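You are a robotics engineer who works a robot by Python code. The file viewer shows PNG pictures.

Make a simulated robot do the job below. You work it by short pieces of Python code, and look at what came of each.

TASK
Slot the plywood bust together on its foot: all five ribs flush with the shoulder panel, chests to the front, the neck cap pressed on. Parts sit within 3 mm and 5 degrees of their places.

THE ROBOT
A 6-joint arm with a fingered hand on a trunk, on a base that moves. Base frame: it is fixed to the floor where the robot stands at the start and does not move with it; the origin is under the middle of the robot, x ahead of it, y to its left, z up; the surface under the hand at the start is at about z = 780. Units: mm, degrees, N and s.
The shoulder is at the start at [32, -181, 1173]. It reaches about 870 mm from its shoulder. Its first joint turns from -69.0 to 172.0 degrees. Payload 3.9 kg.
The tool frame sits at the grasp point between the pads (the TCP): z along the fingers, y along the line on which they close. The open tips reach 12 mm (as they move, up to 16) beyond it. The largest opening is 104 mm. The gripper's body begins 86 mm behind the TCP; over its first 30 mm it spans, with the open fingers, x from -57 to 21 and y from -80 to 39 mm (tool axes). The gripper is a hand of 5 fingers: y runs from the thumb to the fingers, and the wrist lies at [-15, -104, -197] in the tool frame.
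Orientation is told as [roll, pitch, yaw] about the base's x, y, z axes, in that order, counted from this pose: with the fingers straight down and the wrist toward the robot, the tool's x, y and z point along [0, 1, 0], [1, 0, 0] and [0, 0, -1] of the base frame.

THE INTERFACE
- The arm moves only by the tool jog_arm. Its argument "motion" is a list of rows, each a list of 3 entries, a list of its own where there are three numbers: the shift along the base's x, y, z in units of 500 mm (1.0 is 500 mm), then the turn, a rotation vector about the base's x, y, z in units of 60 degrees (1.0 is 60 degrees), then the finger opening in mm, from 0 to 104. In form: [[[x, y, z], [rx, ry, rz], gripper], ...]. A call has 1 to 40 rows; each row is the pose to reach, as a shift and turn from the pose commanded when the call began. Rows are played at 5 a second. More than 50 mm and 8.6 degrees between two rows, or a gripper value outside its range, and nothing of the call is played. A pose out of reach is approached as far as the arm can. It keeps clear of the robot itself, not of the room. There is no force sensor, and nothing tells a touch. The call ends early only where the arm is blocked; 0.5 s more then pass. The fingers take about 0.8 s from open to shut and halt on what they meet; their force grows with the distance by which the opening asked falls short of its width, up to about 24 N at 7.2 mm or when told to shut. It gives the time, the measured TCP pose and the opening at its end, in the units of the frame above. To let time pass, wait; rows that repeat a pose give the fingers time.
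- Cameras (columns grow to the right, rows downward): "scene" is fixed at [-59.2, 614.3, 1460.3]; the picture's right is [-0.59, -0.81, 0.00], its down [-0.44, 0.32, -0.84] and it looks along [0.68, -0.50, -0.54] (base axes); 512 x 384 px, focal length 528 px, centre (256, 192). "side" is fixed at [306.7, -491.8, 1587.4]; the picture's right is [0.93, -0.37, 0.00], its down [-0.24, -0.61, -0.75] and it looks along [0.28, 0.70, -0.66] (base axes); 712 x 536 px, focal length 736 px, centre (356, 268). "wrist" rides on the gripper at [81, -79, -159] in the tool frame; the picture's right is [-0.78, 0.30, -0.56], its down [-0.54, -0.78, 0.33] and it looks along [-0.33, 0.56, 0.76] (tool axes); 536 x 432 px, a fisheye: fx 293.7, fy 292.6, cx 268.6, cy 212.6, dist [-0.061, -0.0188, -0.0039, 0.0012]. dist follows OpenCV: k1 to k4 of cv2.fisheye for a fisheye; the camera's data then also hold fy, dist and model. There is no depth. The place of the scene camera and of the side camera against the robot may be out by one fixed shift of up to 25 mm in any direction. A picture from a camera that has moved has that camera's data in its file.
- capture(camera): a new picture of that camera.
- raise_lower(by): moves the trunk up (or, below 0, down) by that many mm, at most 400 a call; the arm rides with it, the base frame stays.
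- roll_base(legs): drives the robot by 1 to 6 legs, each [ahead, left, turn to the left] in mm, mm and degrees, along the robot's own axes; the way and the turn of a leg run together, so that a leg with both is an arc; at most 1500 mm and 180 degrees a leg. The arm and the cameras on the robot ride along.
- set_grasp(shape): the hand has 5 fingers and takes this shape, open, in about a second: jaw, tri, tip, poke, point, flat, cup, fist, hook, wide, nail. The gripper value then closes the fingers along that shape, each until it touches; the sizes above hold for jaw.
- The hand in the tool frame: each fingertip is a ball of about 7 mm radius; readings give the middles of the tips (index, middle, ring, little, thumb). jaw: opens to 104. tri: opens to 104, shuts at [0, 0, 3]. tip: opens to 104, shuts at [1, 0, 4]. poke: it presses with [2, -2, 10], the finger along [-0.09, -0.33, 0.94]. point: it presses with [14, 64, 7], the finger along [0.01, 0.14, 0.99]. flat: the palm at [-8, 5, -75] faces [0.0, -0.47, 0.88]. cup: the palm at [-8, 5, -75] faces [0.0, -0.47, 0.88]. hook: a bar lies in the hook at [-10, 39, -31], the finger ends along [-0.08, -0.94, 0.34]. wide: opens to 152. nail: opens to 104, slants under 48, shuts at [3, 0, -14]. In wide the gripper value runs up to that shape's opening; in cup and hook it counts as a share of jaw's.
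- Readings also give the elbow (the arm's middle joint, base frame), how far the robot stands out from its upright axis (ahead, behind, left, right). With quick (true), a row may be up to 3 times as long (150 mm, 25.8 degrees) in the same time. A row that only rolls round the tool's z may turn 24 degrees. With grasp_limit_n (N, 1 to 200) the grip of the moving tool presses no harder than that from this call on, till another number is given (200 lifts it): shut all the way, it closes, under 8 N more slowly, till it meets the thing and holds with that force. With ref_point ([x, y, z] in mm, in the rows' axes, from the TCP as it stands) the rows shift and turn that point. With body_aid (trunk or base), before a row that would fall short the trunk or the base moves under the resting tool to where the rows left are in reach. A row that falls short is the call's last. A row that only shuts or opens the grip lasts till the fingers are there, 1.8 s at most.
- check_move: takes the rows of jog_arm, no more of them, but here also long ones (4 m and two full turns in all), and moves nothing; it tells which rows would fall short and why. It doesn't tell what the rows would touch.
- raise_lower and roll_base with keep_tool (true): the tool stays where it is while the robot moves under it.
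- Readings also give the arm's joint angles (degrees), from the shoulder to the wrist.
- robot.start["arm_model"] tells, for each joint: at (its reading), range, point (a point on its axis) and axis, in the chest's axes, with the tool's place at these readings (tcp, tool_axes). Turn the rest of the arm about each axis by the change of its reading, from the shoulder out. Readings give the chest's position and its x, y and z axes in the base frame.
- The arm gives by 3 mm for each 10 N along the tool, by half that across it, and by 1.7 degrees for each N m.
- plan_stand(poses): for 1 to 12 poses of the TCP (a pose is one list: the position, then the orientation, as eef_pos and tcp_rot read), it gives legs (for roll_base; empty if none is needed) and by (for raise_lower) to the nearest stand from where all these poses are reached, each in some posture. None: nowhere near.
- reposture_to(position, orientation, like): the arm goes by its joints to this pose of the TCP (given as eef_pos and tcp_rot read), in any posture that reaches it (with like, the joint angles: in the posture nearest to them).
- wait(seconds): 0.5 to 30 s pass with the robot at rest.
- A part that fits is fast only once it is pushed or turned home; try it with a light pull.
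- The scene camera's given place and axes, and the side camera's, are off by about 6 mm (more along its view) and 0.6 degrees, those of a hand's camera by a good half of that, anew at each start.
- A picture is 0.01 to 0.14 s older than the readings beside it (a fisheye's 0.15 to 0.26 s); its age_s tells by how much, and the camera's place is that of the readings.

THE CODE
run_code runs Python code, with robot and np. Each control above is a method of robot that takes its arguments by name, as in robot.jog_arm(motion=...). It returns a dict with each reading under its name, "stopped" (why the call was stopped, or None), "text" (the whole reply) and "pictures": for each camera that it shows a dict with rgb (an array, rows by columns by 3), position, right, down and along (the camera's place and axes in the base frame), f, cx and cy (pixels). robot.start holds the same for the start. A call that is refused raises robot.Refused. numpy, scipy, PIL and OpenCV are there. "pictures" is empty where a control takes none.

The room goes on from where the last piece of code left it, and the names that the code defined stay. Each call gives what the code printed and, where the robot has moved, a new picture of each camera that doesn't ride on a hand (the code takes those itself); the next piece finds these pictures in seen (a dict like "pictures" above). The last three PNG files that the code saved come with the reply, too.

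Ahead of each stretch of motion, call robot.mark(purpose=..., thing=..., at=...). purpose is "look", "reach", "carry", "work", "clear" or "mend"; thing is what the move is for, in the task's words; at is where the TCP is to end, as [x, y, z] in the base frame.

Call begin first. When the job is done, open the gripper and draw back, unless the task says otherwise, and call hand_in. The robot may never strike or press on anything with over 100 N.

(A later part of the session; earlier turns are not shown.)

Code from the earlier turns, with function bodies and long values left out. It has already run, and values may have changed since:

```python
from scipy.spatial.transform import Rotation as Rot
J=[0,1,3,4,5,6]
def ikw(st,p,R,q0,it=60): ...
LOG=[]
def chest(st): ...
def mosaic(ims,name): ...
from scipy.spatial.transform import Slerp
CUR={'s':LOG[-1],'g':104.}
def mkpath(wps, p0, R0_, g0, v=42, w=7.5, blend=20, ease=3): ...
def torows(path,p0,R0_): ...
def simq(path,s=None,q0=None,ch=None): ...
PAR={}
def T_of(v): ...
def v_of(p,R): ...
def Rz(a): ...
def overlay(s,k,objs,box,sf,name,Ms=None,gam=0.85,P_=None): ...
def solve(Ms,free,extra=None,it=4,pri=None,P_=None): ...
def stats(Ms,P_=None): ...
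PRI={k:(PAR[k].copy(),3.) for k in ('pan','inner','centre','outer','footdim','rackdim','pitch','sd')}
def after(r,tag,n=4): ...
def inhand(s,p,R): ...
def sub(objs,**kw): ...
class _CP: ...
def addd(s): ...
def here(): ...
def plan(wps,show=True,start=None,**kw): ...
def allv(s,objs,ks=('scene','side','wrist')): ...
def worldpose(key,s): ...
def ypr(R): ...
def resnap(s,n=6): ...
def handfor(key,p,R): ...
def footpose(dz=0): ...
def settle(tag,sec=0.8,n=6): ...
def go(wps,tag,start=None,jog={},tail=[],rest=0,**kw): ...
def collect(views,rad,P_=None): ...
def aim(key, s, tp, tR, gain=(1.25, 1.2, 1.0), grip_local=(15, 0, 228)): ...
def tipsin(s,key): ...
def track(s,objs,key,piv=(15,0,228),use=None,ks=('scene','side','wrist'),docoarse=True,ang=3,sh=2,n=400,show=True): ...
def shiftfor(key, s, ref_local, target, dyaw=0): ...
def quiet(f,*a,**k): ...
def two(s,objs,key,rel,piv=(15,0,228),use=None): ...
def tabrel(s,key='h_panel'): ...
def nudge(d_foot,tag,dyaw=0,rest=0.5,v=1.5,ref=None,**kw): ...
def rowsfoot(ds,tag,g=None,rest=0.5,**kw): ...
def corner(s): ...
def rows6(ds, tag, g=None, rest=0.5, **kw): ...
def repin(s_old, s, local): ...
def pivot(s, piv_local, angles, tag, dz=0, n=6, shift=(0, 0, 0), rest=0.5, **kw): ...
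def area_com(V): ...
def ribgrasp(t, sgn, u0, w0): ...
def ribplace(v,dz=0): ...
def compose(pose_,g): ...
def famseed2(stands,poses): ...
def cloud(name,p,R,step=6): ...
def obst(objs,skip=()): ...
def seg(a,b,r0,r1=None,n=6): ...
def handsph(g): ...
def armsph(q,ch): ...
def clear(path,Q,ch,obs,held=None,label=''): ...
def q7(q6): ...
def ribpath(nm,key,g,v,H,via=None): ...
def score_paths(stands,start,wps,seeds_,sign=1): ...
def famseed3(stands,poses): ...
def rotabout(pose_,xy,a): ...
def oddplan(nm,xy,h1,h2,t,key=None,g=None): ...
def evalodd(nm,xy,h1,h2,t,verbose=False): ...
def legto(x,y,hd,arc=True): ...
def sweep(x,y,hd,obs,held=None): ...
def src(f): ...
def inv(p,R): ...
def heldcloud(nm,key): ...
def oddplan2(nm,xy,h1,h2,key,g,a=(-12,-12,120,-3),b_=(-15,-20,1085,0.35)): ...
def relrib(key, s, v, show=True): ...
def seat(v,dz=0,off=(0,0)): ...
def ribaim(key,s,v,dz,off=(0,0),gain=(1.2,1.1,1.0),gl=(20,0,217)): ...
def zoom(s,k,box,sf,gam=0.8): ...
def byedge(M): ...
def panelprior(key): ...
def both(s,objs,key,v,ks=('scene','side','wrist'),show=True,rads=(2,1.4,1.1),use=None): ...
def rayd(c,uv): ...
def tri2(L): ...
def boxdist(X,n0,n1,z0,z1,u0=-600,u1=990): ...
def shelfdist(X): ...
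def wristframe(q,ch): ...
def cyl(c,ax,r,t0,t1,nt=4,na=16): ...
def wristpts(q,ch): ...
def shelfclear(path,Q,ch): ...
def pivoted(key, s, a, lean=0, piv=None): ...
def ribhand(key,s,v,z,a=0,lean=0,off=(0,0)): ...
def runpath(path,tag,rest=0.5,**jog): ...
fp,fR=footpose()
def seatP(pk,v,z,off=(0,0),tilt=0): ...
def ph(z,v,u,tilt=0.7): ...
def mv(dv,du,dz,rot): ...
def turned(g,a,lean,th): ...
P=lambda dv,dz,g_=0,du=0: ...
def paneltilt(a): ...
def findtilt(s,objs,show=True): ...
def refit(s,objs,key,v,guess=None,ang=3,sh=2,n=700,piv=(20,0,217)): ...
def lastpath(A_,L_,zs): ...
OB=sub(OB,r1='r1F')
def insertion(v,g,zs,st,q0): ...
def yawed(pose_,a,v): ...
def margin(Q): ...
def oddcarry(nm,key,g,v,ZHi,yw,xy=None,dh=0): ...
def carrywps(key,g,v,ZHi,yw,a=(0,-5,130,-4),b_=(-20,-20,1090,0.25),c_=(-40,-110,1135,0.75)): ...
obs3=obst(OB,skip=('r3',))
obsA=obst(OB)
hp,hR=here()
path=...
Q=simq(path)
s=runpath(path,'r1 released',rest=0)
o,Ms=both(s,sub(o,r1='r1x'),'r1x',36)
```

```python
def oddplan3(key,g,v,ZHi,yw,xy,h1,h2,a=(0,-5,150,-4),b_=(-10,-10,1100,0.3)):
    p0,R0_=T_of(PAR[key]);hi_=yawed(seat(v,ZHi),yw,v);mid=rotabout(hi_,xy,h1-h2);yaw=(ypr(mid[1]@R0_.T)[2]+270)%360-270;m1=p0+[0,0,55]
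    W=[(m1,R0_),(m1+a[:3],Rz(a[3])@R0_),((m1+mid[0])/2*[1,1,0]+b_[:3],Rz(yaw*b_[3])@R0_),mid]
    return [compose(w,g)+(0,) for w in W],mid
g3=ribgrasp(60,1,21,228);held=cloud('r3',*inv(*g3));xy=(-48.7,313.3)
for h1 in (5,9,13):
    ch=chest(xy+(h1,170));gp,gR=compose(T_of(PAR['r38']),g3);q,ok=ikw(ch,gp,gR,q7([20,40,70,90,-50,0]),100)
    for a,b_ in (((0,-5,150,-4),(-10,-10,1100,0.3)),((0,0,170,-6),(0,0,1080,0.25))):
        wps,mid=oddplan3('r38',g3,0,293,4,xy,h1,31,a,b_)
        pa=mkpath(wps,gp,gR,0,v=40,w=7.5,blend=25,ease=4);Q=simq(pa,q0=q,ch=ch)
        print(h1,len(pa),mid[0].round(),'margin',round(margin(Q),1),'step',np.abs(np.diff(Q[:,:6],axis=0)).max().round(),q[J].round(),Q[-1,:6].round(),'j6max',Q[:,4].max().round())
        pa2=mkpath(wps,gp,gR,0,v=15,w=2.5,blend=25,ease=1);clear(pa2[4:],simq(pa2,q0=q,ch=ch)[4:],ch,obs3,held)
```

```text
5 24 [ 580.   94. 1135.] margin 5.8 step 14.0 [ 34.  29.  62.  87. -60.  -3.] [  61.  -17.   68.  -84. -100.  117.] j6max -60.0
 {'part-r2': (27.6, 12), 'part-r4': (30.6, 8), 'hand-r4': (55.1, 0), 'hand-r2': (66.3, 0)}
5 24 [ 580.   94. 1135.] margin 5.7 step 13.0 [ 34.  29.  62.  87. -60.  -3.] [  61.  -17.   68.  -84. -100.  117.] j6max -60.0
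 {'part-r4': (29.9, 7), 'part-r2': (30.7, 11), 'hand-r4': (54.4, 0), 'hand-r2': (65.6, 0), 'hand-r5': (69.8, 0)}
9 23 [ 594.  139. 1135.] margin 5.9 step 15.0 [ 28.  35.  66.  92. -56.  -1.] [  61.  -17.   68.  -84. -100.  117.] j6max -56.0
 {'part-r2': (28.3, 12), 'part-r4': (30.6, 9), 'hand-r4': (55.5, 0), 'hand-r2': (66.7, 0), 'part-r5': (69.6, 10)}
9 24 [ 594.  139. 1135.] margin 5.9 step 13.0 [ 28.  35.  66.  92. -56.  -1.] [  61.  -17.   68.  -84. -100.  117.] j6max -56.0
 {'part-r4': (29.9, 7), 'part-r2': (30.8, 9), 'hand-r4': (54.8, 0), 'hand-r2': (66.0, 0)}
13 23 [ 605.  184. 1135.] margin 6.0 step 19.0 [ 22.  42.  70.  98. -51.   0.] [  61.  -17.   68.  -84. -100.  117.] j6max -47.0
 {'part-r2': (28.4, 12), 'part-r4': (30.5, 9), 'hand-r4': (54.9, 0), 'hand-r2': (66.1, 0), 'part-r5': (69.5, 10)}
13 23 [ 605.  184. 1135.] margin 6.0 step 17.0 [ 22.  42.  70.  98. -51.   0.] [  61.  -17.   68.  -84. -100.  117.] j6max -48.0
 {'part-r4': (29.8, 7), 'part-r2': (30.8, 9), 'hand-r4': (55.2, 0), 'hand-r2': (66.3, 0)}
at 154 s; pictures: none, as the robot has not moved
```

```python
gp,gR=compose(T_of(PAR['r38']),g3)
robot.mark(purpose='reach',thing='centre rib',at=gp.round().tolist())
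r=robot.roll_base(legs=[[0,0,11-s['base'][2]]]);s=after(r,'turned to rack',4);addd(s)
pre=gp-gR@np.array([0,0,1.])*48; pre[0]=gp[0]-1.5
hp,hR=here();Rm=Slerp([0,1],Rot.from_matrix([hR,gR]))(0.6).as_matrix()
wps=[(np.array([585,35,1125.]),Rm,22),(pre+[0,-12,22],gR,20),(pre,gR,19),(gp+[-0.5,-1,0],gR,18)]
path,rows=plan(wps,v=42,w=7.5,blend=18,ease=3);Q=simq(path);print(Q.round().astype(int).T)
pa2=mkpath(wps,hp,hR,CUR['g'],v=14,w=2.5,blend=18,ease=1);clear(pa2,simq(pa2),s['ch'],obsA)
overlay(s,'wrist',OB,(0,0,536,432),2,'a.png');
```

```text
turned to rack 77 t 155.1 stopped None | hand [ 559.87  168.85 1162.06] [ 22.57   2.38 -82.28] | read [ 558.6  169.4 1162.5] [ 22.5   2.4 -82.3] gap 21.9 q [  45.5  -11.7   85.   -49.5 -107.3   83.1] base [-53.5, 311.1, 11.0] chest z 1344.6
rows 16 ik ok True margin [81. 13. 36. 65.  9. 90.] max step 18.0 end [ 26.  38.  68.  94. -54.  -0.]
[[  45   42   39   36   32   27   23   19   16   15   16   20   25   27   26   26]
 [ -10   -7   -2    4   12   21   31   40   45   47   48   48   46   42   39   38]
 [  87   91   97  102  105  108  108  105  102   97   91   83   71   65   67   68]
 [ -46  -40  -31  -19   -6    8   21   33   45   56   71   85   97   99   96   94]
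 [-106 -104 -102  -99  -95  -89  -79  -68  -58  -51  -47  -49  -55  -57  -55  -54]
 [  82   79   76   75   75   77   77   75   68   57   42   24    7   -1   -1    0]
 [   1    1    1    1    1    1    1    1    1    1    1    1    1    1    1    1]]
 {'hand-r3': (3.1, 39), 'hand-r4': (10.0, 40), 'hand-r2': (12.8, 40), 'hand-r5': (38.8, 40)}
at 155 s; pictures: scene, side, a.png
```

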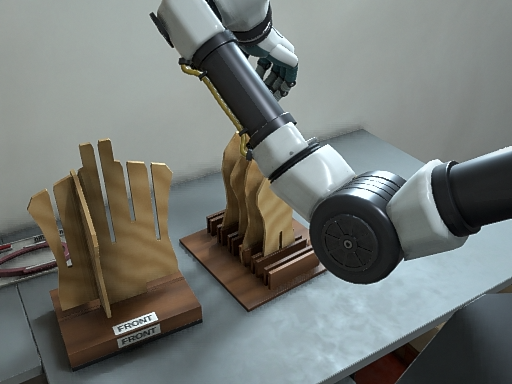

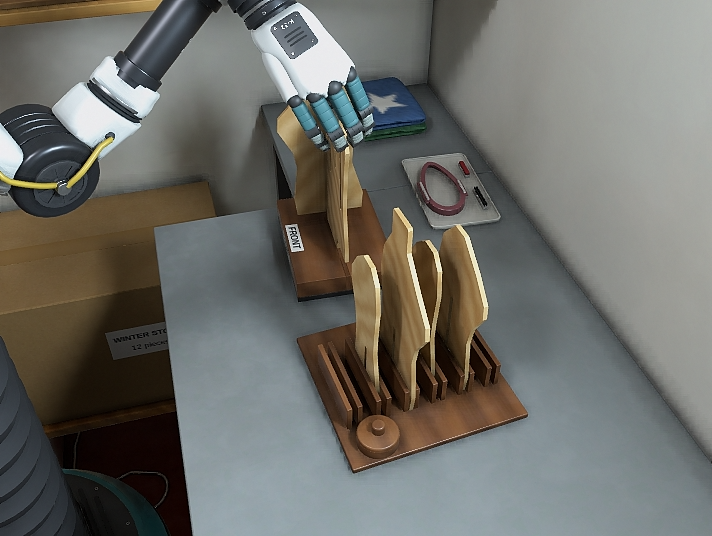

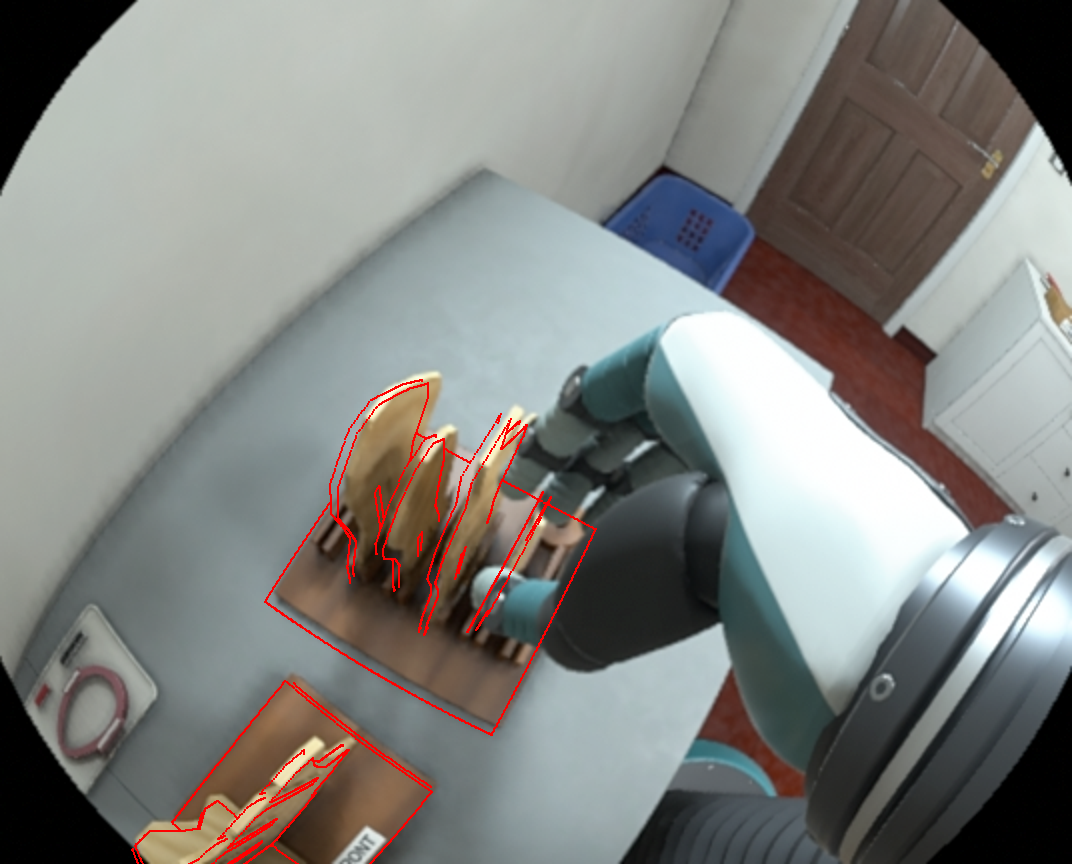

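```python
s=go(wps,'r3 at grasp',v=42,w=7.5,blend=18,ease=3)
print(tipsin(s,'r38').round(1),gp-here()[0])
overlay(s,'wrist',OB,(100,100,450,432),3,'a.png');
```

```text
rows 16 ik ok True margin [81. 13. 36. 65.  9. 90.] max step 18.0 end [ 26.  38.  68.  94. -54.  -0.]
r3 at grasp 78 t 158.8 stopped None | hand [ 595.64   75.95 1013.38] [60.35 -6.93 -1.8 ] | read [ 594.4   77.  1012.5] [60.3 -7.  -1.9] gap 17.4 q [ 24.1  38.4  70.2  94.  -52.9   1.6] base [-53.5, 311.1, 11.0] chest z 1344.0
[[ 15.7  15.4 232. ]
 [ 23.8  18.6 217.1]
 [ 34.   19.9 204.8]
 [ 53.8  21.5 197.7]
 [ 18.4 -17.4 223. ]] [-0.76  0.44  1.41]
at 159 s; pictures: scene, side, a.png
```

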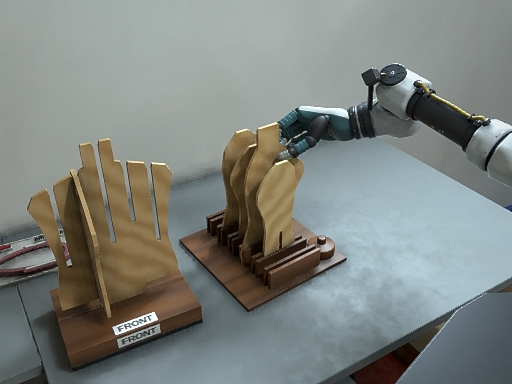

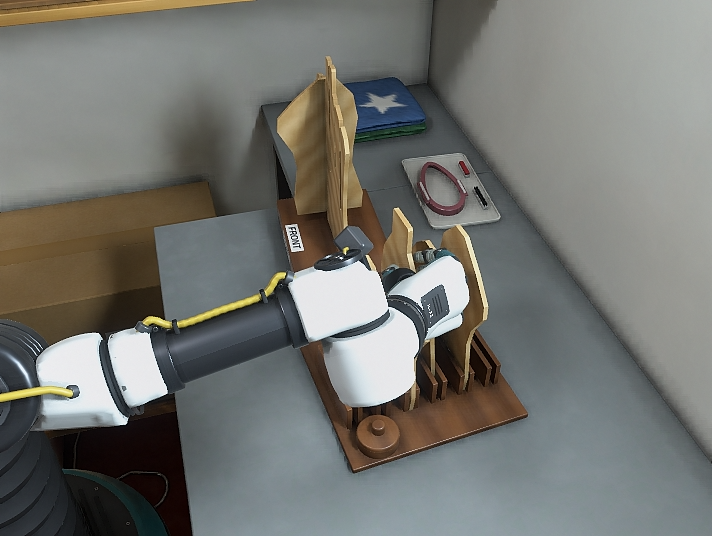

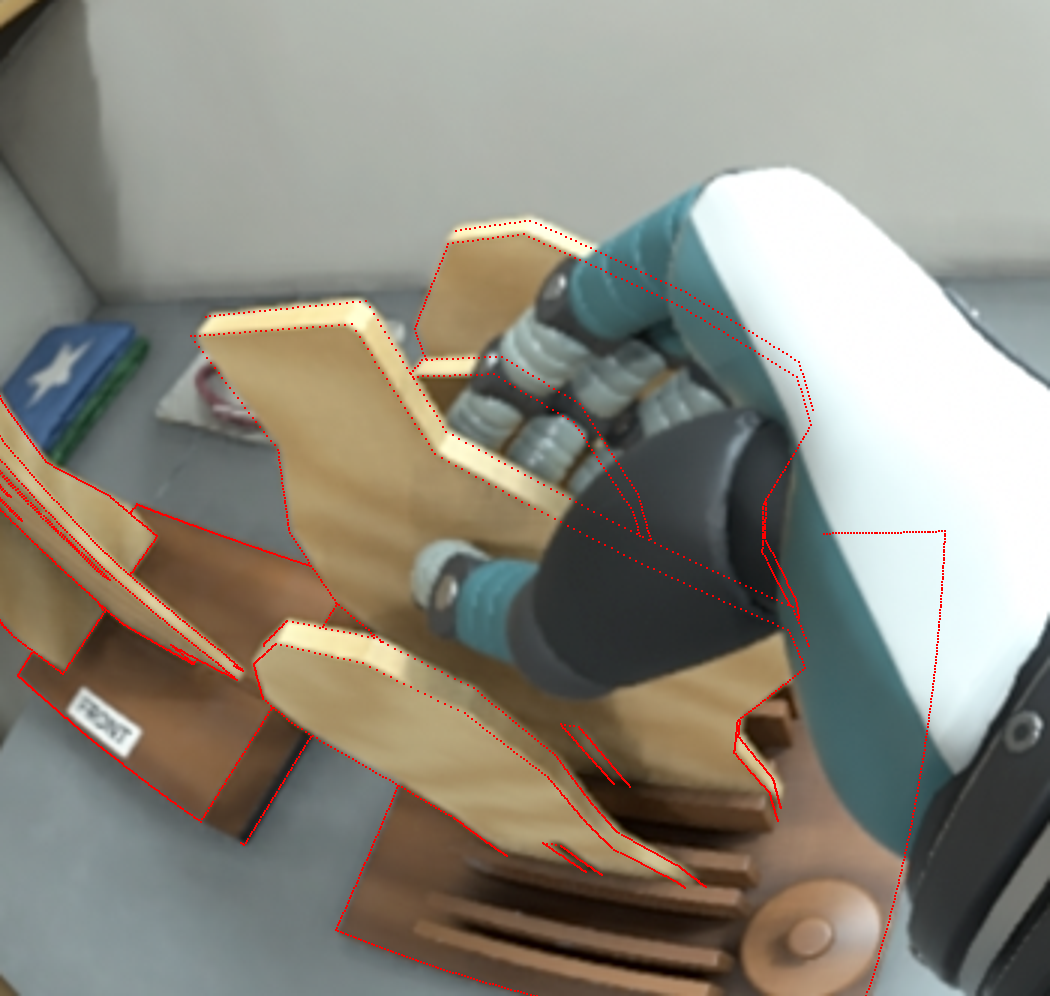

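```python
PAR['h_r3']=v_of(*inhand(s,*T_of(PAR['r38'])));g3=inv(*T_of(PAR['h_r3']));b=s['base']
wps,mid=oddplan3('r38',g3,0,294,4,tuple(b[:2]),b[2],31,(0,0,170,-6),(0,0,1080,0.25))
hp,hR=here();path=[(hp,hR,0)]+mkpath(wps,hp,hR,0,v=40,w=7.5,blend=25,ease=4)
Q=simq(path);print(len(path),margin(Q),shelfclear(path,Q,s['ch']).min(0))
robot.mark(purpose='carry',thing='centre rib',at=compose(seat(0,0),g3)[0].round().tolist())
s=runpath(path,'r3 lifted',rest=0.6)
O3=sub(OB,r3='h_r3')
track(s,O3,'h_r3',piv=(20,0,228),ang=7,sh=2,n=2500);p,R=worldpose('h_r3',s);print(PAR['h_r3'],p,ypr(R),mid[0],ypr(mid[1]));print(tipsin(s,'h_r3').round(1).tolist())
mosaic([overlay(s,'wrist',O3,(130,150,430,432),2.5,None),overlay(s,'side',O3,(250,0,480,280),2.5,None)],'a.png')
sweep(b[0],b[1],31,obst(O3),cloud('r3',*T_of(PAR['h_r3'])))
```

```text
24 5.824426409987296 [245.18 210.43]
r3 lifted 79 t 165.6 stopped None | hand [ 579.98  168.03 1365.06] [  60.07   -7.21 -115.23] | read [ 580.5  169.7 1364.5] [  60.1   -7.3 -115.3] gap 0.0 q [  61.4  -17.4   67.9  -85.  -100.1  116.4] base [-53.5, 311.1, 11.0] chest z 1345.3
coarse [-1.99 -2.72  3.22  0.03  0.05  1.27] 305.0
79 scene r3 n37 0.26; 79 side r3 n121 0.24; 79 wrist r3 n183 0.20
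[-189.91  -34.2   121.99   -6.66  116.81    8.24] [ 593.9   168.99 1137.03] [ -1.46  -2.72 153.22] [ 600.19  159.52 1135.7 ] [  0.     0.   156.07]
[[14.1, 7.5, 231.8], [23.8, 8.9, 216.1], [34.5, 8.0, 203.6], [52.9, 9.1, 197.0], [19.8, -8.7, 224.1]]
[ 584.  394. 1369.] [ 60.  -7. -95.] ['{}', '{}', '{}', '{}', '{}', "{'part-panel': (58.4, 0)}", "{'part-panel': (33.8, 0)}", "{'part-panel': (18.9, 0)}", "{'part-panel': (18.6, 0), 'part-r1': (62.6, 0)}"]
at 166 s; pictures: scene, side, a.png
```

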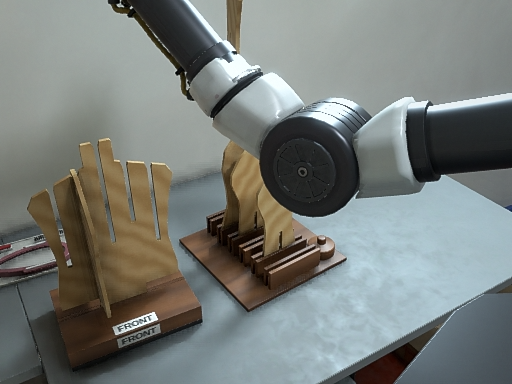

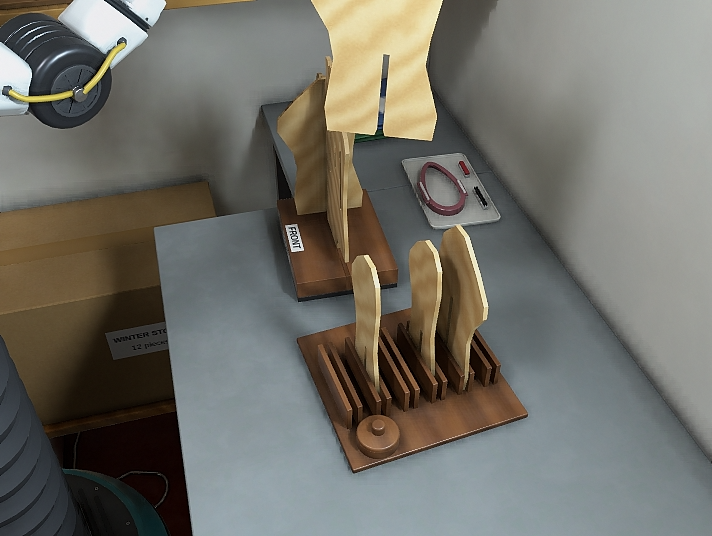

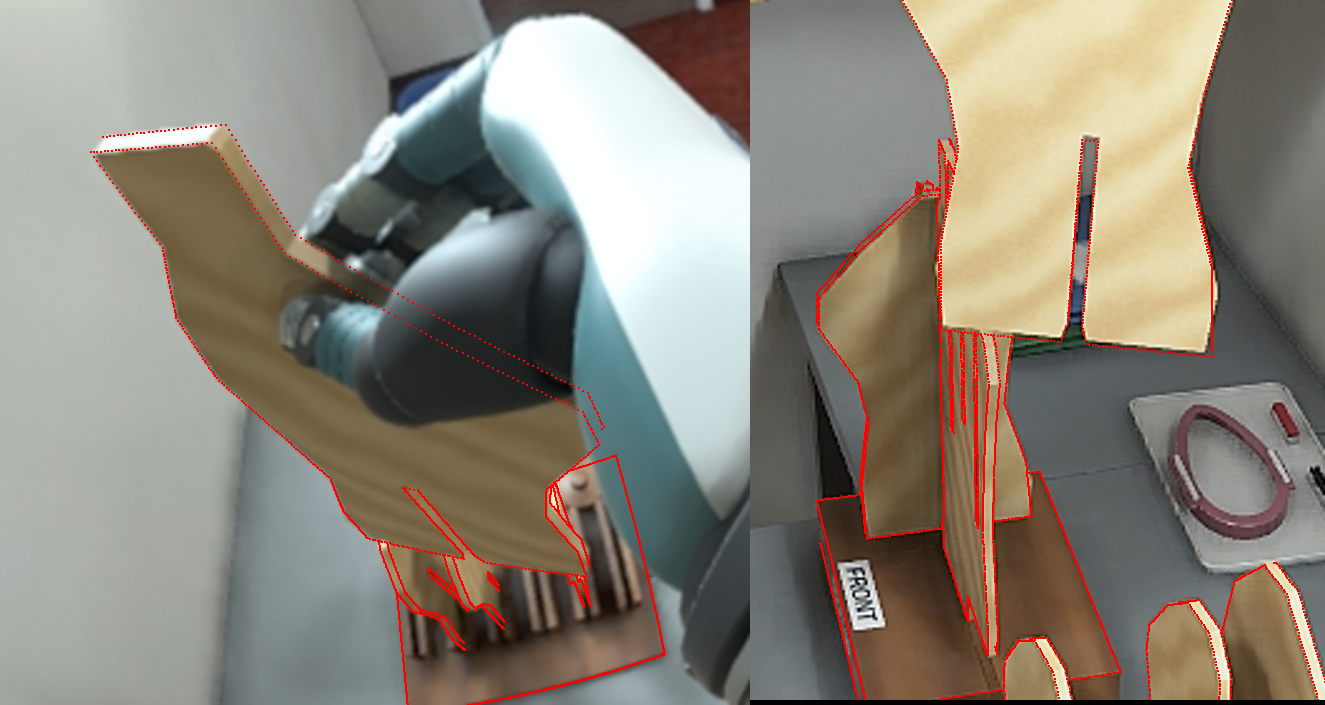

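```python
r=robot.roll_base(legs=[[0,0,31.3-s['base'][2]]]);print(r['stopped'])
s=settle('r3 over bust',0.7)
o=refit(s,O3,'h_r3',0,None,ang=3,sh=2,n=800,piv=(20,0,228))
print(shelfclear([here()+(0,)],[np.array(s['q'])[J]],s['ch']))
mosaic([overlay(s,'wrist',o,(180,230,400,432),3,None,gam=0.6),overlay(s,'side',o,(260,0,400,130),4.5,None)],'a.png')
```

```text
None
r3 over bust 80 t 167.9 stopped None | hand [ 593.21  389.1  1364.79] [ 60.07  -7.29 -95.5 ] | read [ 590.9  390.9 1363.3] [ 60.1  -7.3 -95.5] gap 0.0 q [  61.4  -17.4   67.9  -85.  -100.1  116.4] base [-49.7, 312.7, 30.8] chest z 1345.1
80 in panel frame: bottom [ -0.1  -9.4 297.1] w130 [  2.5  -3.2 427. ] w220 [  4.3   1.1 516.9] rot [-2.72  1.17  0.95] | panel tilt [-0.03 -0.    0.09]
in hand [-189.97  -33.28  121.46   -6.57  116.82    7.86] tips [[13.6, 7.9, 231.4], [23.3, 9.2, 215.7], [34.0, 8.3, 203.2], [52.4, 9.4, 196.7], [19.4, -8.3, 223.9]]
[[68.07 39.6 ]]
at 168 s; pictures: scene, side, a.png
```

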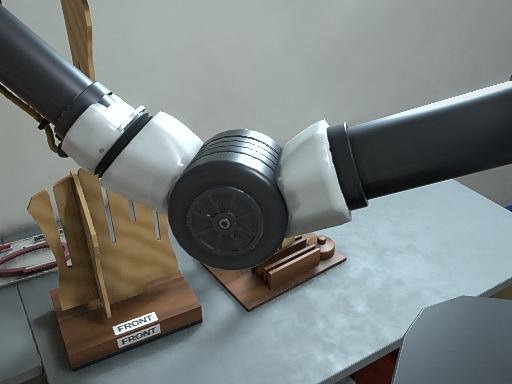

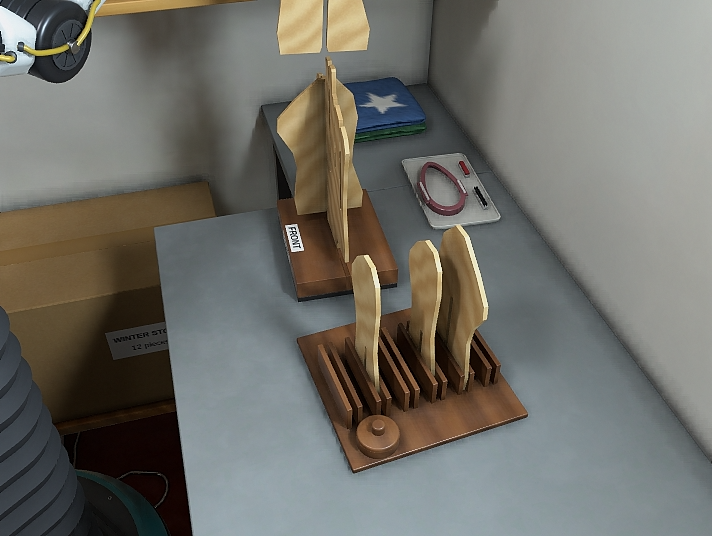

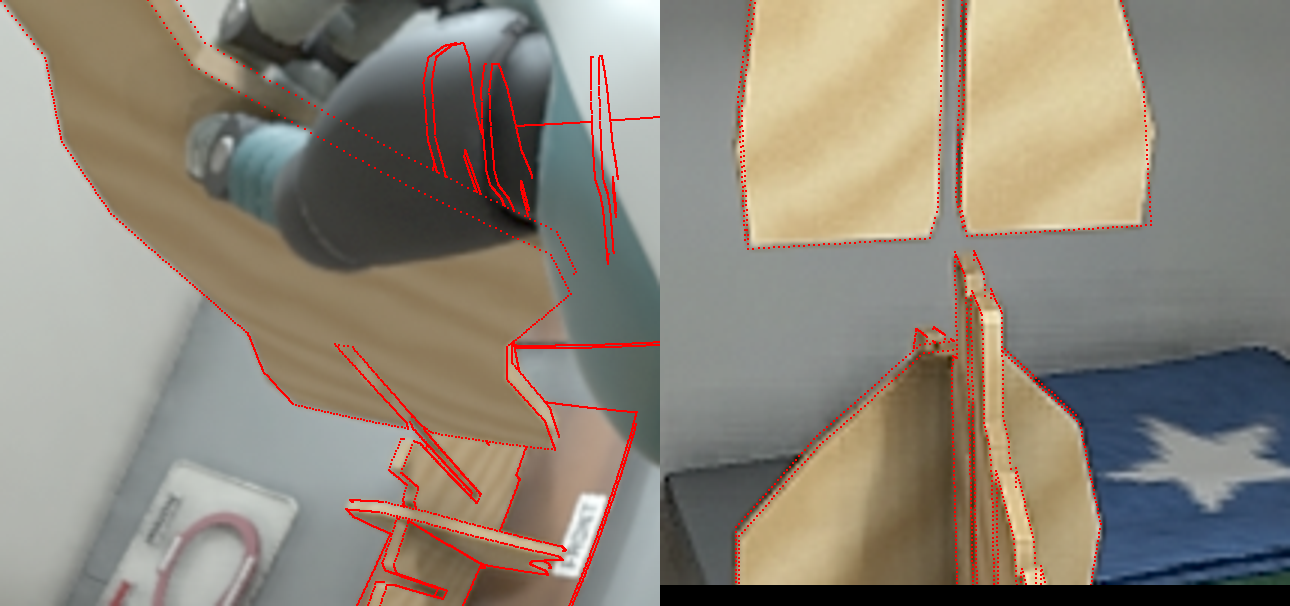

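```python
PAR['h_r379']=PAR['h_r379'] if 'h_r379' in PAR else PAR['h_r3'].copy()
views=[(LOG[78],k,OB) for k in ('wrist','scene')]+[(LOG[54],k,OB) for k in ('side','scene')]
for i in (79,80): views+=[(LOG[i],k,sub(OB,r3='h_r3%d'%i)) for k in ('side','wrist')]
c0=PAR['centre'].copy();cm=c0.copy().reshape(-1,2);cm[8:10,1]=280;cm[-1,0]=-61;sg=np.full(cm.shape,1.0);sg[8:10,1]=0.4
pr=dict(PRI);pr['centre']=(cm.ravel(),sg.ravel());pr['r38']=(PAR['r38']+[0,0,1,0,0,0],[.5,.5,1,.2,.2,.3]);PAR['centre']=cm.ravel().copy()
for rad in (2.5,1.8,1.2):
    Ms=collect([(si,k,o_,['r3','panel','foot']) for si,k,o_ in views],rad);sv=solve(Ms,['centre','r38','h_r379','h_r380','d_79','d_80','d_78'],None,3,pr)
stats([M for M in Ms if M['name']=='r3']);print(PAR['centre'].round(1).tolist(),PAR['r38'])
PAR['h_r3']=PAR['h_r380'].copy();o,Ms=both(s,O3,'h_r3',0)
g3=inv(*T_of(PAR['h_r3']))
zs=[286,250,200,160,130,115,100,85,70,55,40,20,0]
for yw in (0,2,3.5):
    P_=[yawed(compose(seat(0,z),g3),yw,0)+(0,) for z in zs];Q=simq(P_);print(yw,Q[:,6].all(),Q[0,:6].round(),Q[-1,:6].round(),shelfclear(P_,Q,s['ch'])[:,0].round().astype(int));clear(P_,Q,s['ch'],obst(O3))
```

```text
78 wrist r3 n155 0.16; 78 scene r3 n73 0.19; 54 side r3 n112 0.14; 54 scene r3 n70 0.16; 79 side r3 n157 0.29; 79 wrist r3 n184 0.23; 80 side r3 n60 0.24; 80 wrist r3 n205 0.25
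[62.2, 0.0, 62.7, 43.9, 55.8, 90.3, 62.4, 120.8, 86.2, 161.7, 82.1, 182.3, 51.6, 211.7, 21.5, 244.7, 21.6, 280.1, -22.4, 280.0, -22.0, 244.9, -43.4, 209.9, -52.4, 172.2, -47.0, 129.7, -41.4, 91.5, -57.9, 44.4, -61.8, 0.0] [595.5   98.26 788.41  -0.07   0.09 -90.4 ]
80 in panel frame: bottom [ -0.5  -9.2 297.3] w130 [  2.6  -2.5 427.1] w220 [  4.8   2.1 517. ] rot [-2.95  1.41  0.79] | panel tilt [-0.02  0.    0.11]
0 True [ 59. -18.  67. -88. -98. 120.] [ 35. -15.  53. -87. -89. 157.] [63 65 69 45 20 10  9 12 19 26 29 32 36]
 {'hand-panel': (6.4, 11), 'hand-r1': (7.8, 12)}
2 True [ 58. -18.  70. -87. -96. 118.] [ 33. -15.  56. -87. -86. 155.] [69 70 74 49 25 15 14 17 25 31 35 38 43]
 {'hand-panel': (6.2, 11), 'hand-r1': (9.1, 12)}
3.5 True [ 57. -18.  71. -86. -95. 117.] [ 32. -15.  58. -87. -85. 154.] [73 75 78 52 29 19 19 21 29 36 41 43 48]
 {'hand-panel': (6.1, 11), 'hand-r1': (10.2, 12)}
at 168 s; pictures: none, as the robot has not moved
```

```python
def ribaim(key,s,v,z,off=(0,0),gain=(1.2,1.1,1.0),gl=(20,0,217),yw=0,pk=None,tilt=0):
    tp,tR=seatP(pk or 'panelF',v,z,off,tilt);return aim(key,s,tp,Rz(yw)@tR,gain=gain,grip_local=gl)+(0,)
G3=(20,0,225)
s=go([ribaim('h_r3',s,0,287,gl=G3,yw=2.5,gain=(1.2,1.05,1))],'r3 above slot',v=6,w=1.2,ease=1,rest=0.9)
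o=refit(s,O3,'h_r3',0,None,ang=2,sh=2,n=500,piv=G3)
mosaic([overlay(s,'wrist',o,(230,290,380,432),4.2,None,gam=0.6),overlay(s,'side',o,(280,10,380,100),6.5,None)],'a.png')
```

```text
rows 4 ik ok True margin [110.   5.  66.  77.  16.  54.] max step 1.0 end [ 57. -18.  70. -87. -95. 118.]
r3 above slot 81 t 170.0 stopped None | hand [ 591.16  393.22 1353.23] [ 62.88  -9.32 -94.22] | read [ 590.3  394.9 1353.8] [ 62.8  -9.2 -94.3] gap 0.0 q [ 57.5 -18.4  70.4 -87.8 -95.8 117.4] base [-49.7, 312.6, 30.8] chest z 1345.1
81 in panel frame: bottom [  0.5  -1.2 286.9] w130 [  0.1  -0.2 416.9] w220 [ -0.2   0.4 506.9] rot [-0.42 -0.16  2.56] | panel tilt [-0.02  0.02  0.13]
in hand [-189.01  -34.64  119.56   -6.83  116.25    8.47] tips [[14.5, 7.2, 229.9], [24.1, 8.7, 214.1], [34.6, 7.9, 201.5], [53.0, 9.0, 194.8], [20.2, -8.9, 222.1]]
at 170 s; pictures: scene, side, a.png
```

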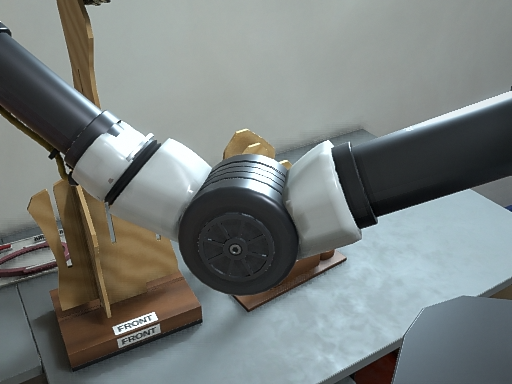

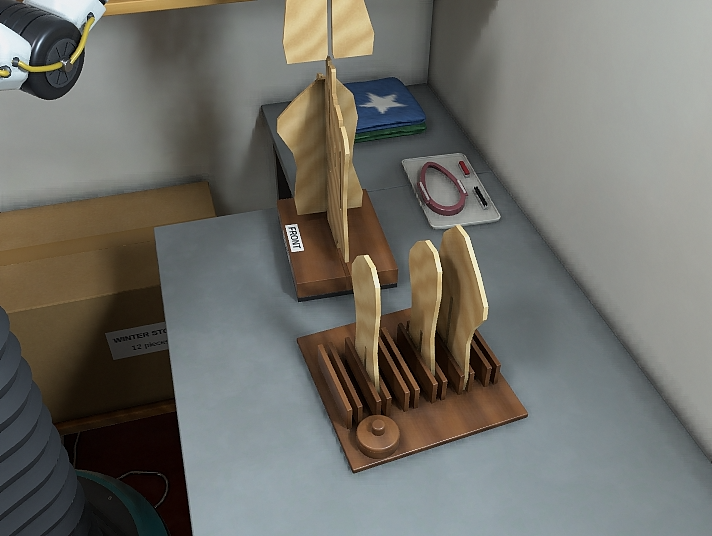

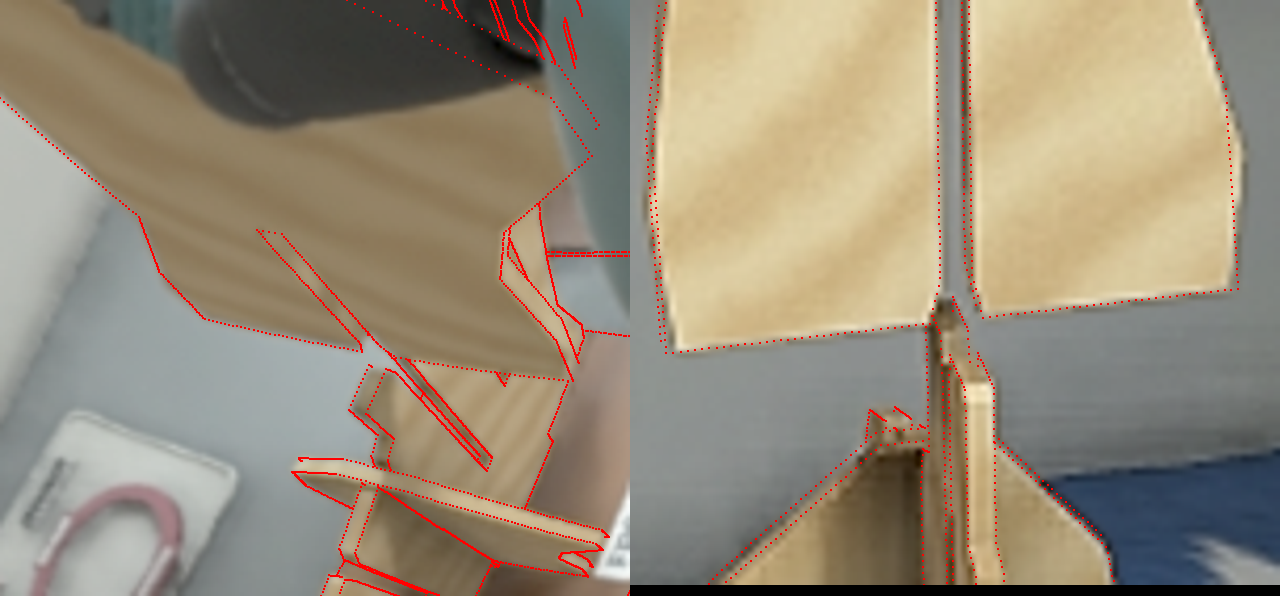

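```python
kw=dict(gl=G3,yw=2.5,gain=(1,1,1),tilt=0.2)
s=go([ribaim('h_r3',s,0,276,**kw),ribaim('h_r3',s,0,186,**kw)],'r3 at 186',v=16,w=2,blend=3,ease=4,rest=0.6)
o=refit(s,O3,'h_r3',0,None,ang=2,sh=2,n=500,piv=G3)
mosaic([overlay(s,'wrist',o,(200,260,380,432),3.6,None,gam=0.6),overlay(s,'side',o,(260,0,400,150),4.2,None)],'a.png')
```

```text
rows 10 ik ok True margin [111.   5.  68.  76.  20.  43.] max step 2.0 end [ 45. -18.  71. -88. -91. 129.]
CHECK: would fall short: row 6, 7, 8, 9, 10 (row 6: the arm would meet the robot's body; short by 17.0 mm and 0.0 degrees; the last pose is in reach with the trunk moved by -100.0 mm; with body_aid the robot looks for a place from which the rows are in reach)
fingertips at the last pose, as now bent (base frame): [[595.0, 388.0, 1257.0], [586.0, 387.0, 1242.0], [576.0, 389.0, 1230.0], [558.0, 389.0, 1222.0], [592.0, 404.0, 1250.0]]
Traceback (most recent call last):
  File "code139", line 4, in <module>
    o=refit(s,O3,'h_r3',0,None,ang=2,sh=2,n=500,piv=G3)
  File "code122", line 14, in refit
    objs=findtilt(s,objs,False)
  File "code122", line 5, in findtilt
    pk='panel_%d'%s['i'];o=sub(objs,panel=pk);best=[]
                  ~^^^^^
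TypeError: 'NoneType' object is not subscriptable
at 170 s; pictures: scene, side
```

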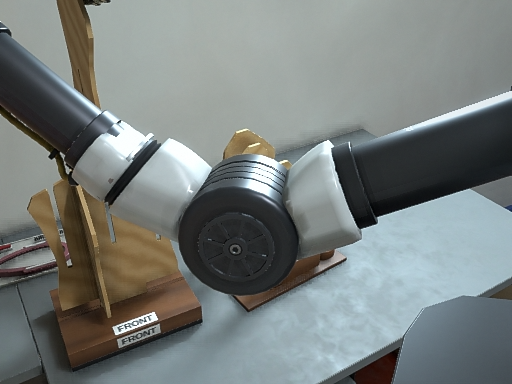

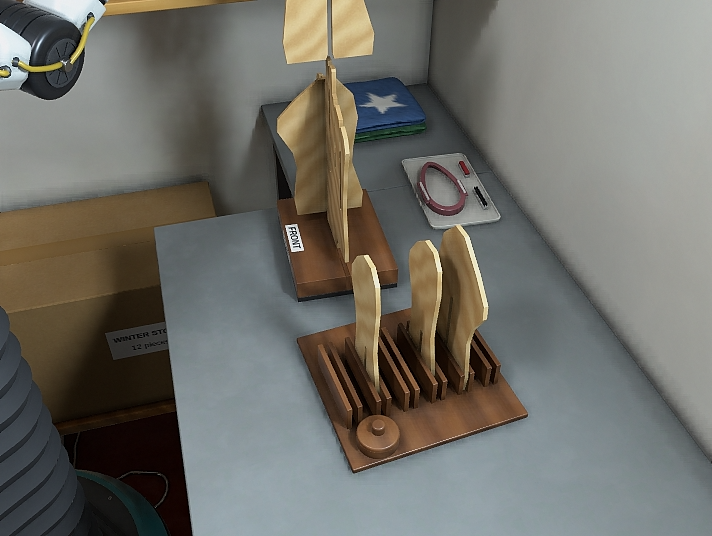

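```python
s=CUR['s']
def probe(q6,via=None):
    p0,R0_=here();path=[]
    for qq in ([via] if via is not None else [])+[q6]:
        _,p,R=armsph(q7(list(qq)),s['ch']);path.append((p,R,0))
    t_=robot.check_move(motion=torows(path,p0,R0_))['text'];return t_.startswith('every row'),t_
for j1 in (50,45,40,35,30,25):
    out=[]
    for j2 in (-20,-18,-17,-16,-15,-14,-12,-10,-8):
        ok,t_=probe([j1,j2,65,-85,-90,135],[55,-8,68,-86,-93,122]);out.append('%d:%s'%(j2,'ok' if ok else 'X' if 'body' in t_ else '?'))
    print(j1,out)
g3=inv(*T_of(PAR['h_r3']))
zs=[286,200,130,100,70,40,0]
for hd in (34,37,40,43):
    ch=chest((-49.7,312.6,hd,170));P_=[yawed(compose(seat(0,z),g3),2.5,0)+(0,) for z in zs];Q=simq(P_,ch=ch);print(hd,Q[:,6].all(),[tuple(q[:2].round().astype(int).tolist()) for q in Q],Q[-1,:6].round(),shelfclear(P_,Q,ch)[:,0].round().astype(int))
```

```text
50 ['-20:X', '-18:X', '-17:ok', '-16:ok', '-15:ok', '-14:ok', '-12:ok', '-10:ok', '-8:ok']
45 ['-20:X', '-18:X', '-17:X', '-16:ok', '-15:ok', '-14:ok', '-12:ok', '-10:ok', '-8:ok']
40 ['-20:X', '-18:X', '-17:X', '-16:X', '-15:ok', '-14:ok', '-12:ok', '-10:ok', '-8:ok']
35 ['-20:X', '-18:X', '-17:X', '-16:X', '-15:X', '-14:ok', '-12:ok', '-10:ok', '-8:ok']
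30 ['-20:X', '-18:X', '-17:X', '-16:X', '-15:X', '-14:X', '-12:ok', '-10:ok', '-8:ok']
25 ['-20:X', '-18:X', '-17:X', '-16:X', '-15:X', '-14:X', '-12:X', '-10:ok', '-8:ok']
34 True [(56, -14), (46, -15), (39, -14), (36, -14), (34, -13), (33, -13), (31, -12)] [ 31. -12.  60. -85. -87. 154.] [69 74 25 14 25 36 44]
37 True [(55, -11), (45, -11), (38, -11), (35, -11), (33, -10), (32, -10), (30, -10)] [ 30. -10.  63. -83. -89. 153.] [68 73 25 13 24 36 44]
40 True [(54, -7), (44, -8), (37, -8), (34, -7), (32, -7), (30, -7), (28, -7)] [ 28.  -7.  66. -81. -91. 152.] [67 72 25 12 23 35 44]
43 True [(53, -4), (43, -4), (35, -4), (33, -4), (31, -4), (29, -4), (27, -4)] [ 27.  -4.  68. -78. -92. 151.] [66 72 25 12 22 35 44]
at 170 s; pictures: scene, side
```

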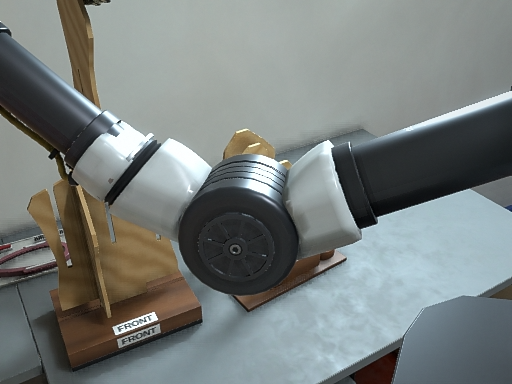

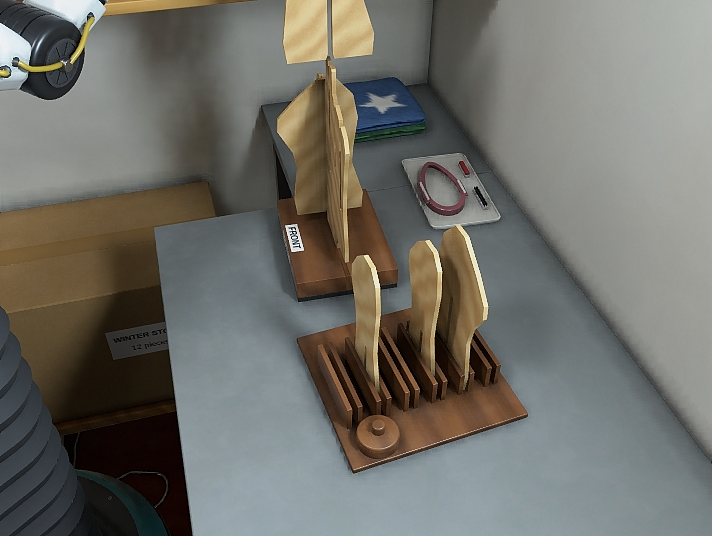

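```python
r=robot.roll_base(legs=[[0,0,37.3-s['base'][2]]],keep_tool=True);print(r['stopped'])
s=settle('base 37',0.7)
o=refit(s,O3,'h_r3',0,None,ang=2,sh=2,n=500,piv=G3)
mosaic([overlay(s,'wrist',o,(230,290,380,432),4.2,None,gam=0.6),overlay(s,'side',o,(280,10,380,100),6.5,None)],'a.png')
```

```text
None
base 37 82 t 172.2 stopped None | hand [ 590.22  396.49 1355.23] [ 63.09  -8.99 -93.92] | read [ 588.9  397.6 1353.9] [ 63.1  -8.8 -94. ] gap 0.0 q [ 55.6 -11.4  76.8 -85.6 -98.3 114.1] base [-55.0, 310.4, 37.5] chest z 1344.7
82 in panel frame: bottom [  2.2  -3.7 286.7] w130 [ -0.3  -1.9 416.7] w220 [ -2.   -0.7 506.7] rot [-0.81 -1.09  2.76] | panel tilt [-0.02  0.01  0.11]
in hand [-191.14  -29.63  118.54   -6.2   115.72    7.16] tips [[15.0, 6.9, 230.3], [24.3, 8.6, 214.9], [35.0, 7.7, 201.9], [53.2, 8.1, 194.8], [19.9, -8.4, 223.1]]
at 172 s; pictures: scene, side, a.png
```

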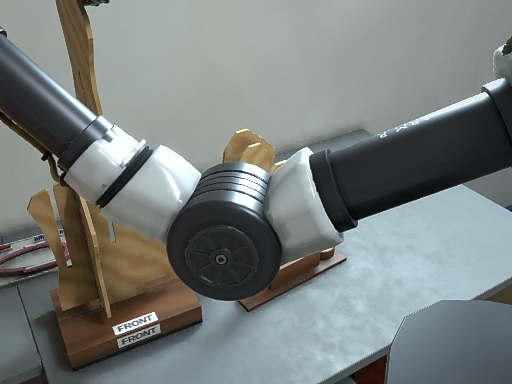

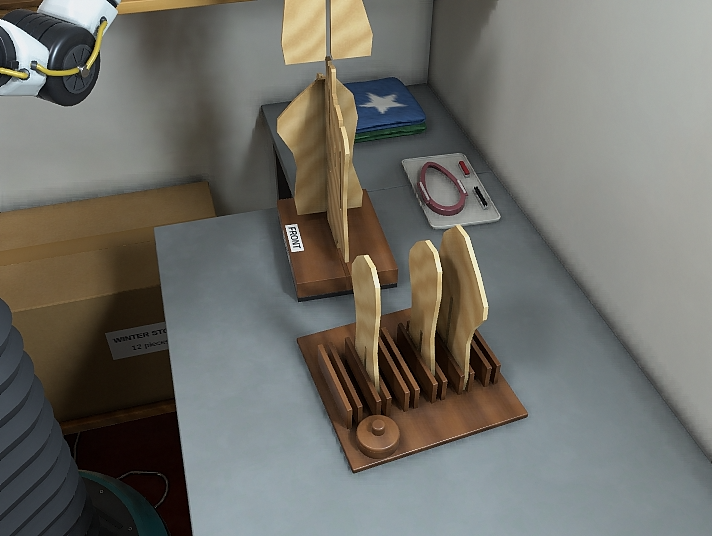

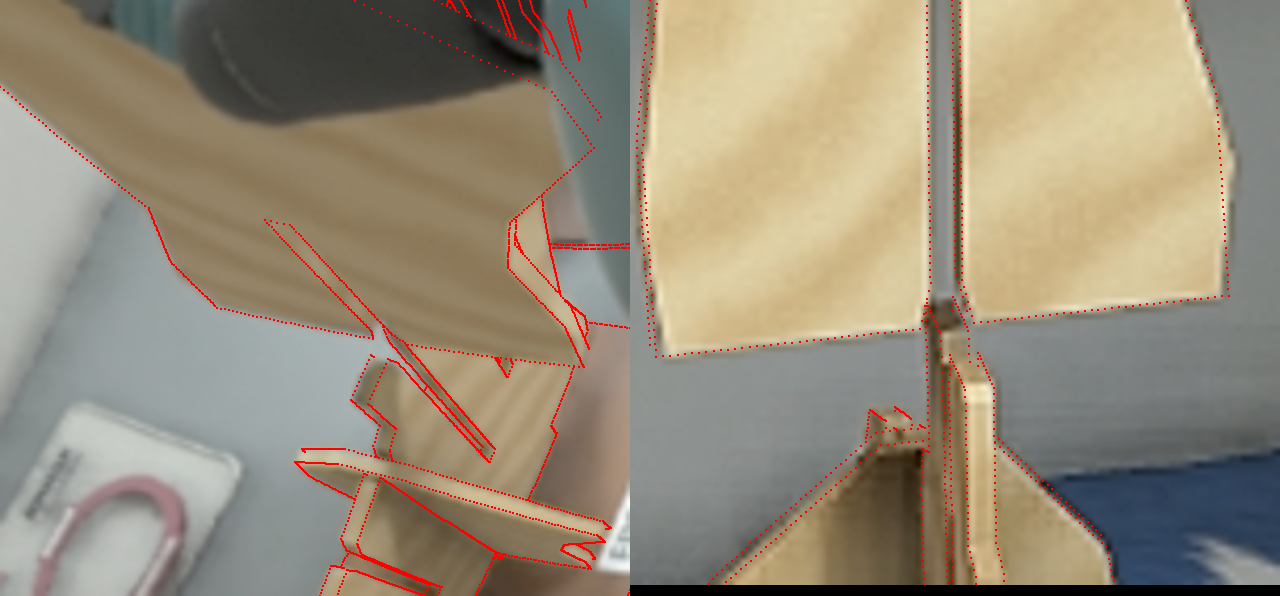

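```python
s=go([ribaim('h_r3',s,0,284.5,gl=G3,yw=2.5,gain=(0.8,1.05,1),tilt=0.25)],'r3 above slot',v=3,w=0.7,ease=1,rest=1.0)
o=refit(s,O3,'h_r3',0,None,ang=2,sh=2,n=500,piv=G3)
mosaic([overlay(s,'wrist',o,(230,290,380,432),4.2,None,gam=0.6),overlay(s,'side',o,(280,10,380,100),6.5,None)],'a.png')
```

```text
rows 2 ik ok True margin [115.  12.  67.  79.  17.  56.] max step 1.0 end [ 55. -11.  77. -85. -98. 116.]
r3 above slot 83 t 174.5 stopped None | hand [ 590.48  393.66 1352.32] [ 63.92  -8.28 -94.04] | read [ 588.1  396.2 1350.9] [ 64.   -8.3 -94.1] gap 0.0 q [ 54.8 -11.4  77.6 -85.6 -97.8 114.9] base [-55.0, 310.4, 37.5] chest z 1344.7
83 in panel frame: bottom [  2.5   0.7 284.7] w130 [  0.8  -0.1 414.7] w220 [ -0.3  -0.6 504.7] rot [ 0.32 -0.73  2.66] | panel tilt [-0.01  0.04  0.12]
in hand [-190.57  -28.77  119.23   -6.11  116.03    6.85] tips [[14.7, 7.1, 230.0], [24.1, 8.8, 214.6], [34.8, 7.8, 201.7], [53.0, 8.2, 194.7], [19.7, -8.1, 222.9]]
at 175 s; pictures: scene, side, a.png
```

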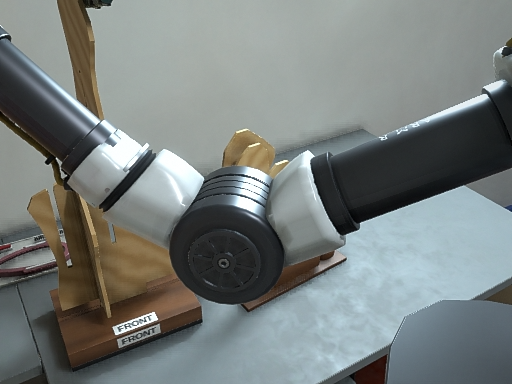

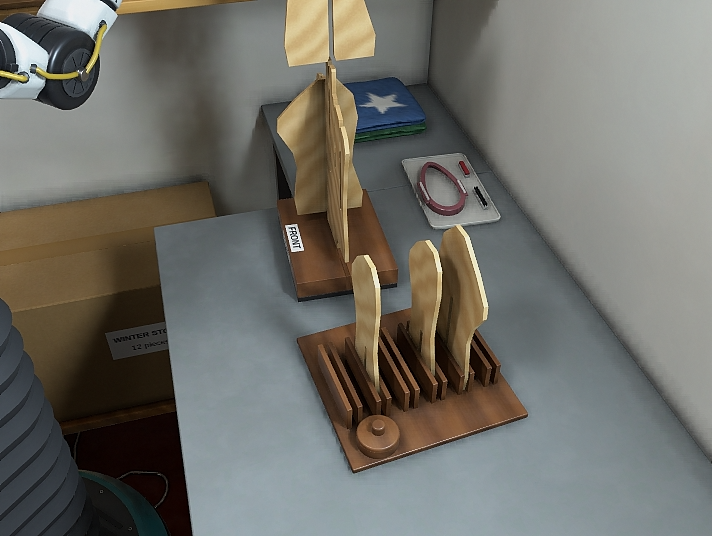

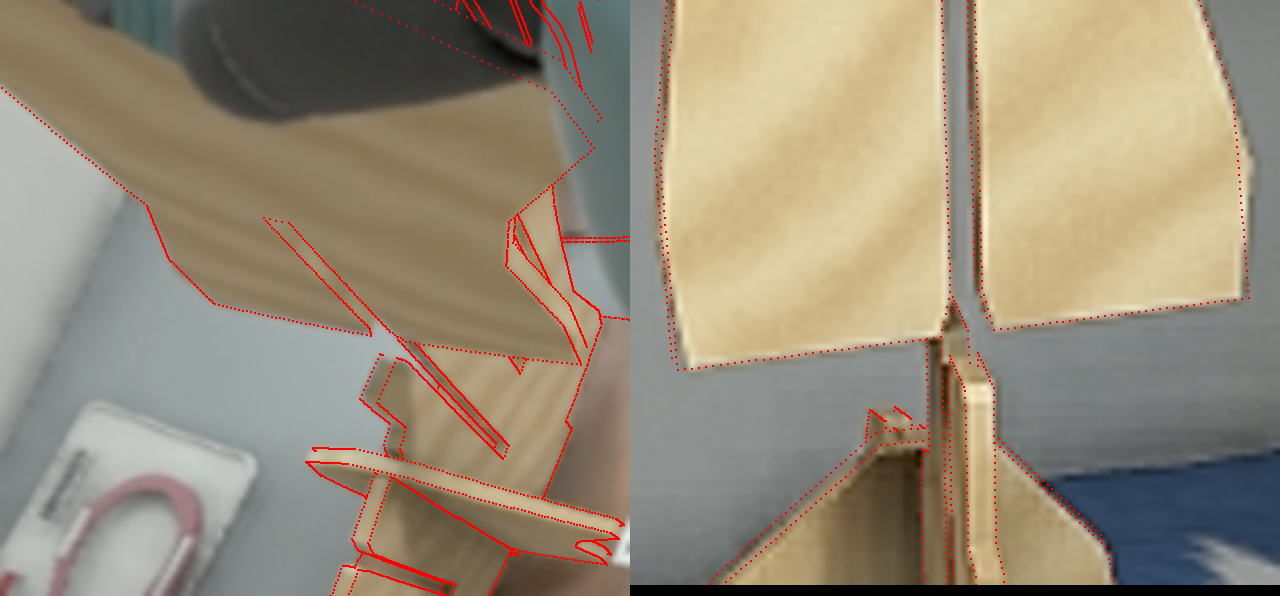

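```python
kw=dict(gl=G3,yw=2.5,gain=(0.9,1,1),tilt=0.15)
hp,hR=here()
path=[ribaim('h_r3',s,0,z,**kw) for z in (283,280,275,268,257,243,228,213,200,191,186)]
s=runpath(path,'r3 at 186',rest=0.6)
o=refit(s,O3,'h_r3',0,None,ang=2,sh=2,n=500,piv=G3)
mosaic([overlay(s,'wrist',o,(200,260,380,432),3.6,None,gam=0.6),overlay(s,'side',o,(260,0,400,150),4.2,None)],'a.png')
```

```text
r3 at 186 84 t 177.7 stopped None | hand [ 589.74  395.17 1254.35] [ 64.28  -7.56 -94.02] | read [ 588.6  396.6 1252. ] [ 64.2  -7.5 -94.2] gap 0.0 q [ 42.9 -11.6  78.5 -84.8 -94.7 126.4] base [-55.0, 310.4, 37.5] chest z 1344.7
84 in panel frame: bottom [  0.1   0.9 186.7] w130 [ -0.5   0.2 316.7] w220 [ -0.9  -0.2 406.7] rot [ 0.28 -0.28  2.13] | panel tilt [0.07 0.01 0.15]
in hand [-191.14  -27.36  118.24   -6.39  115.76    6.16] tips [[14.5, 7.3, 229.8], [23.8, 9.0, 214.4], [34.5, 8.0, 201.4], [52.2, 8.7, 193.2], [19.6, -8.0, 222.8]]
at 178 s; pictures: scene, side, a.png
```

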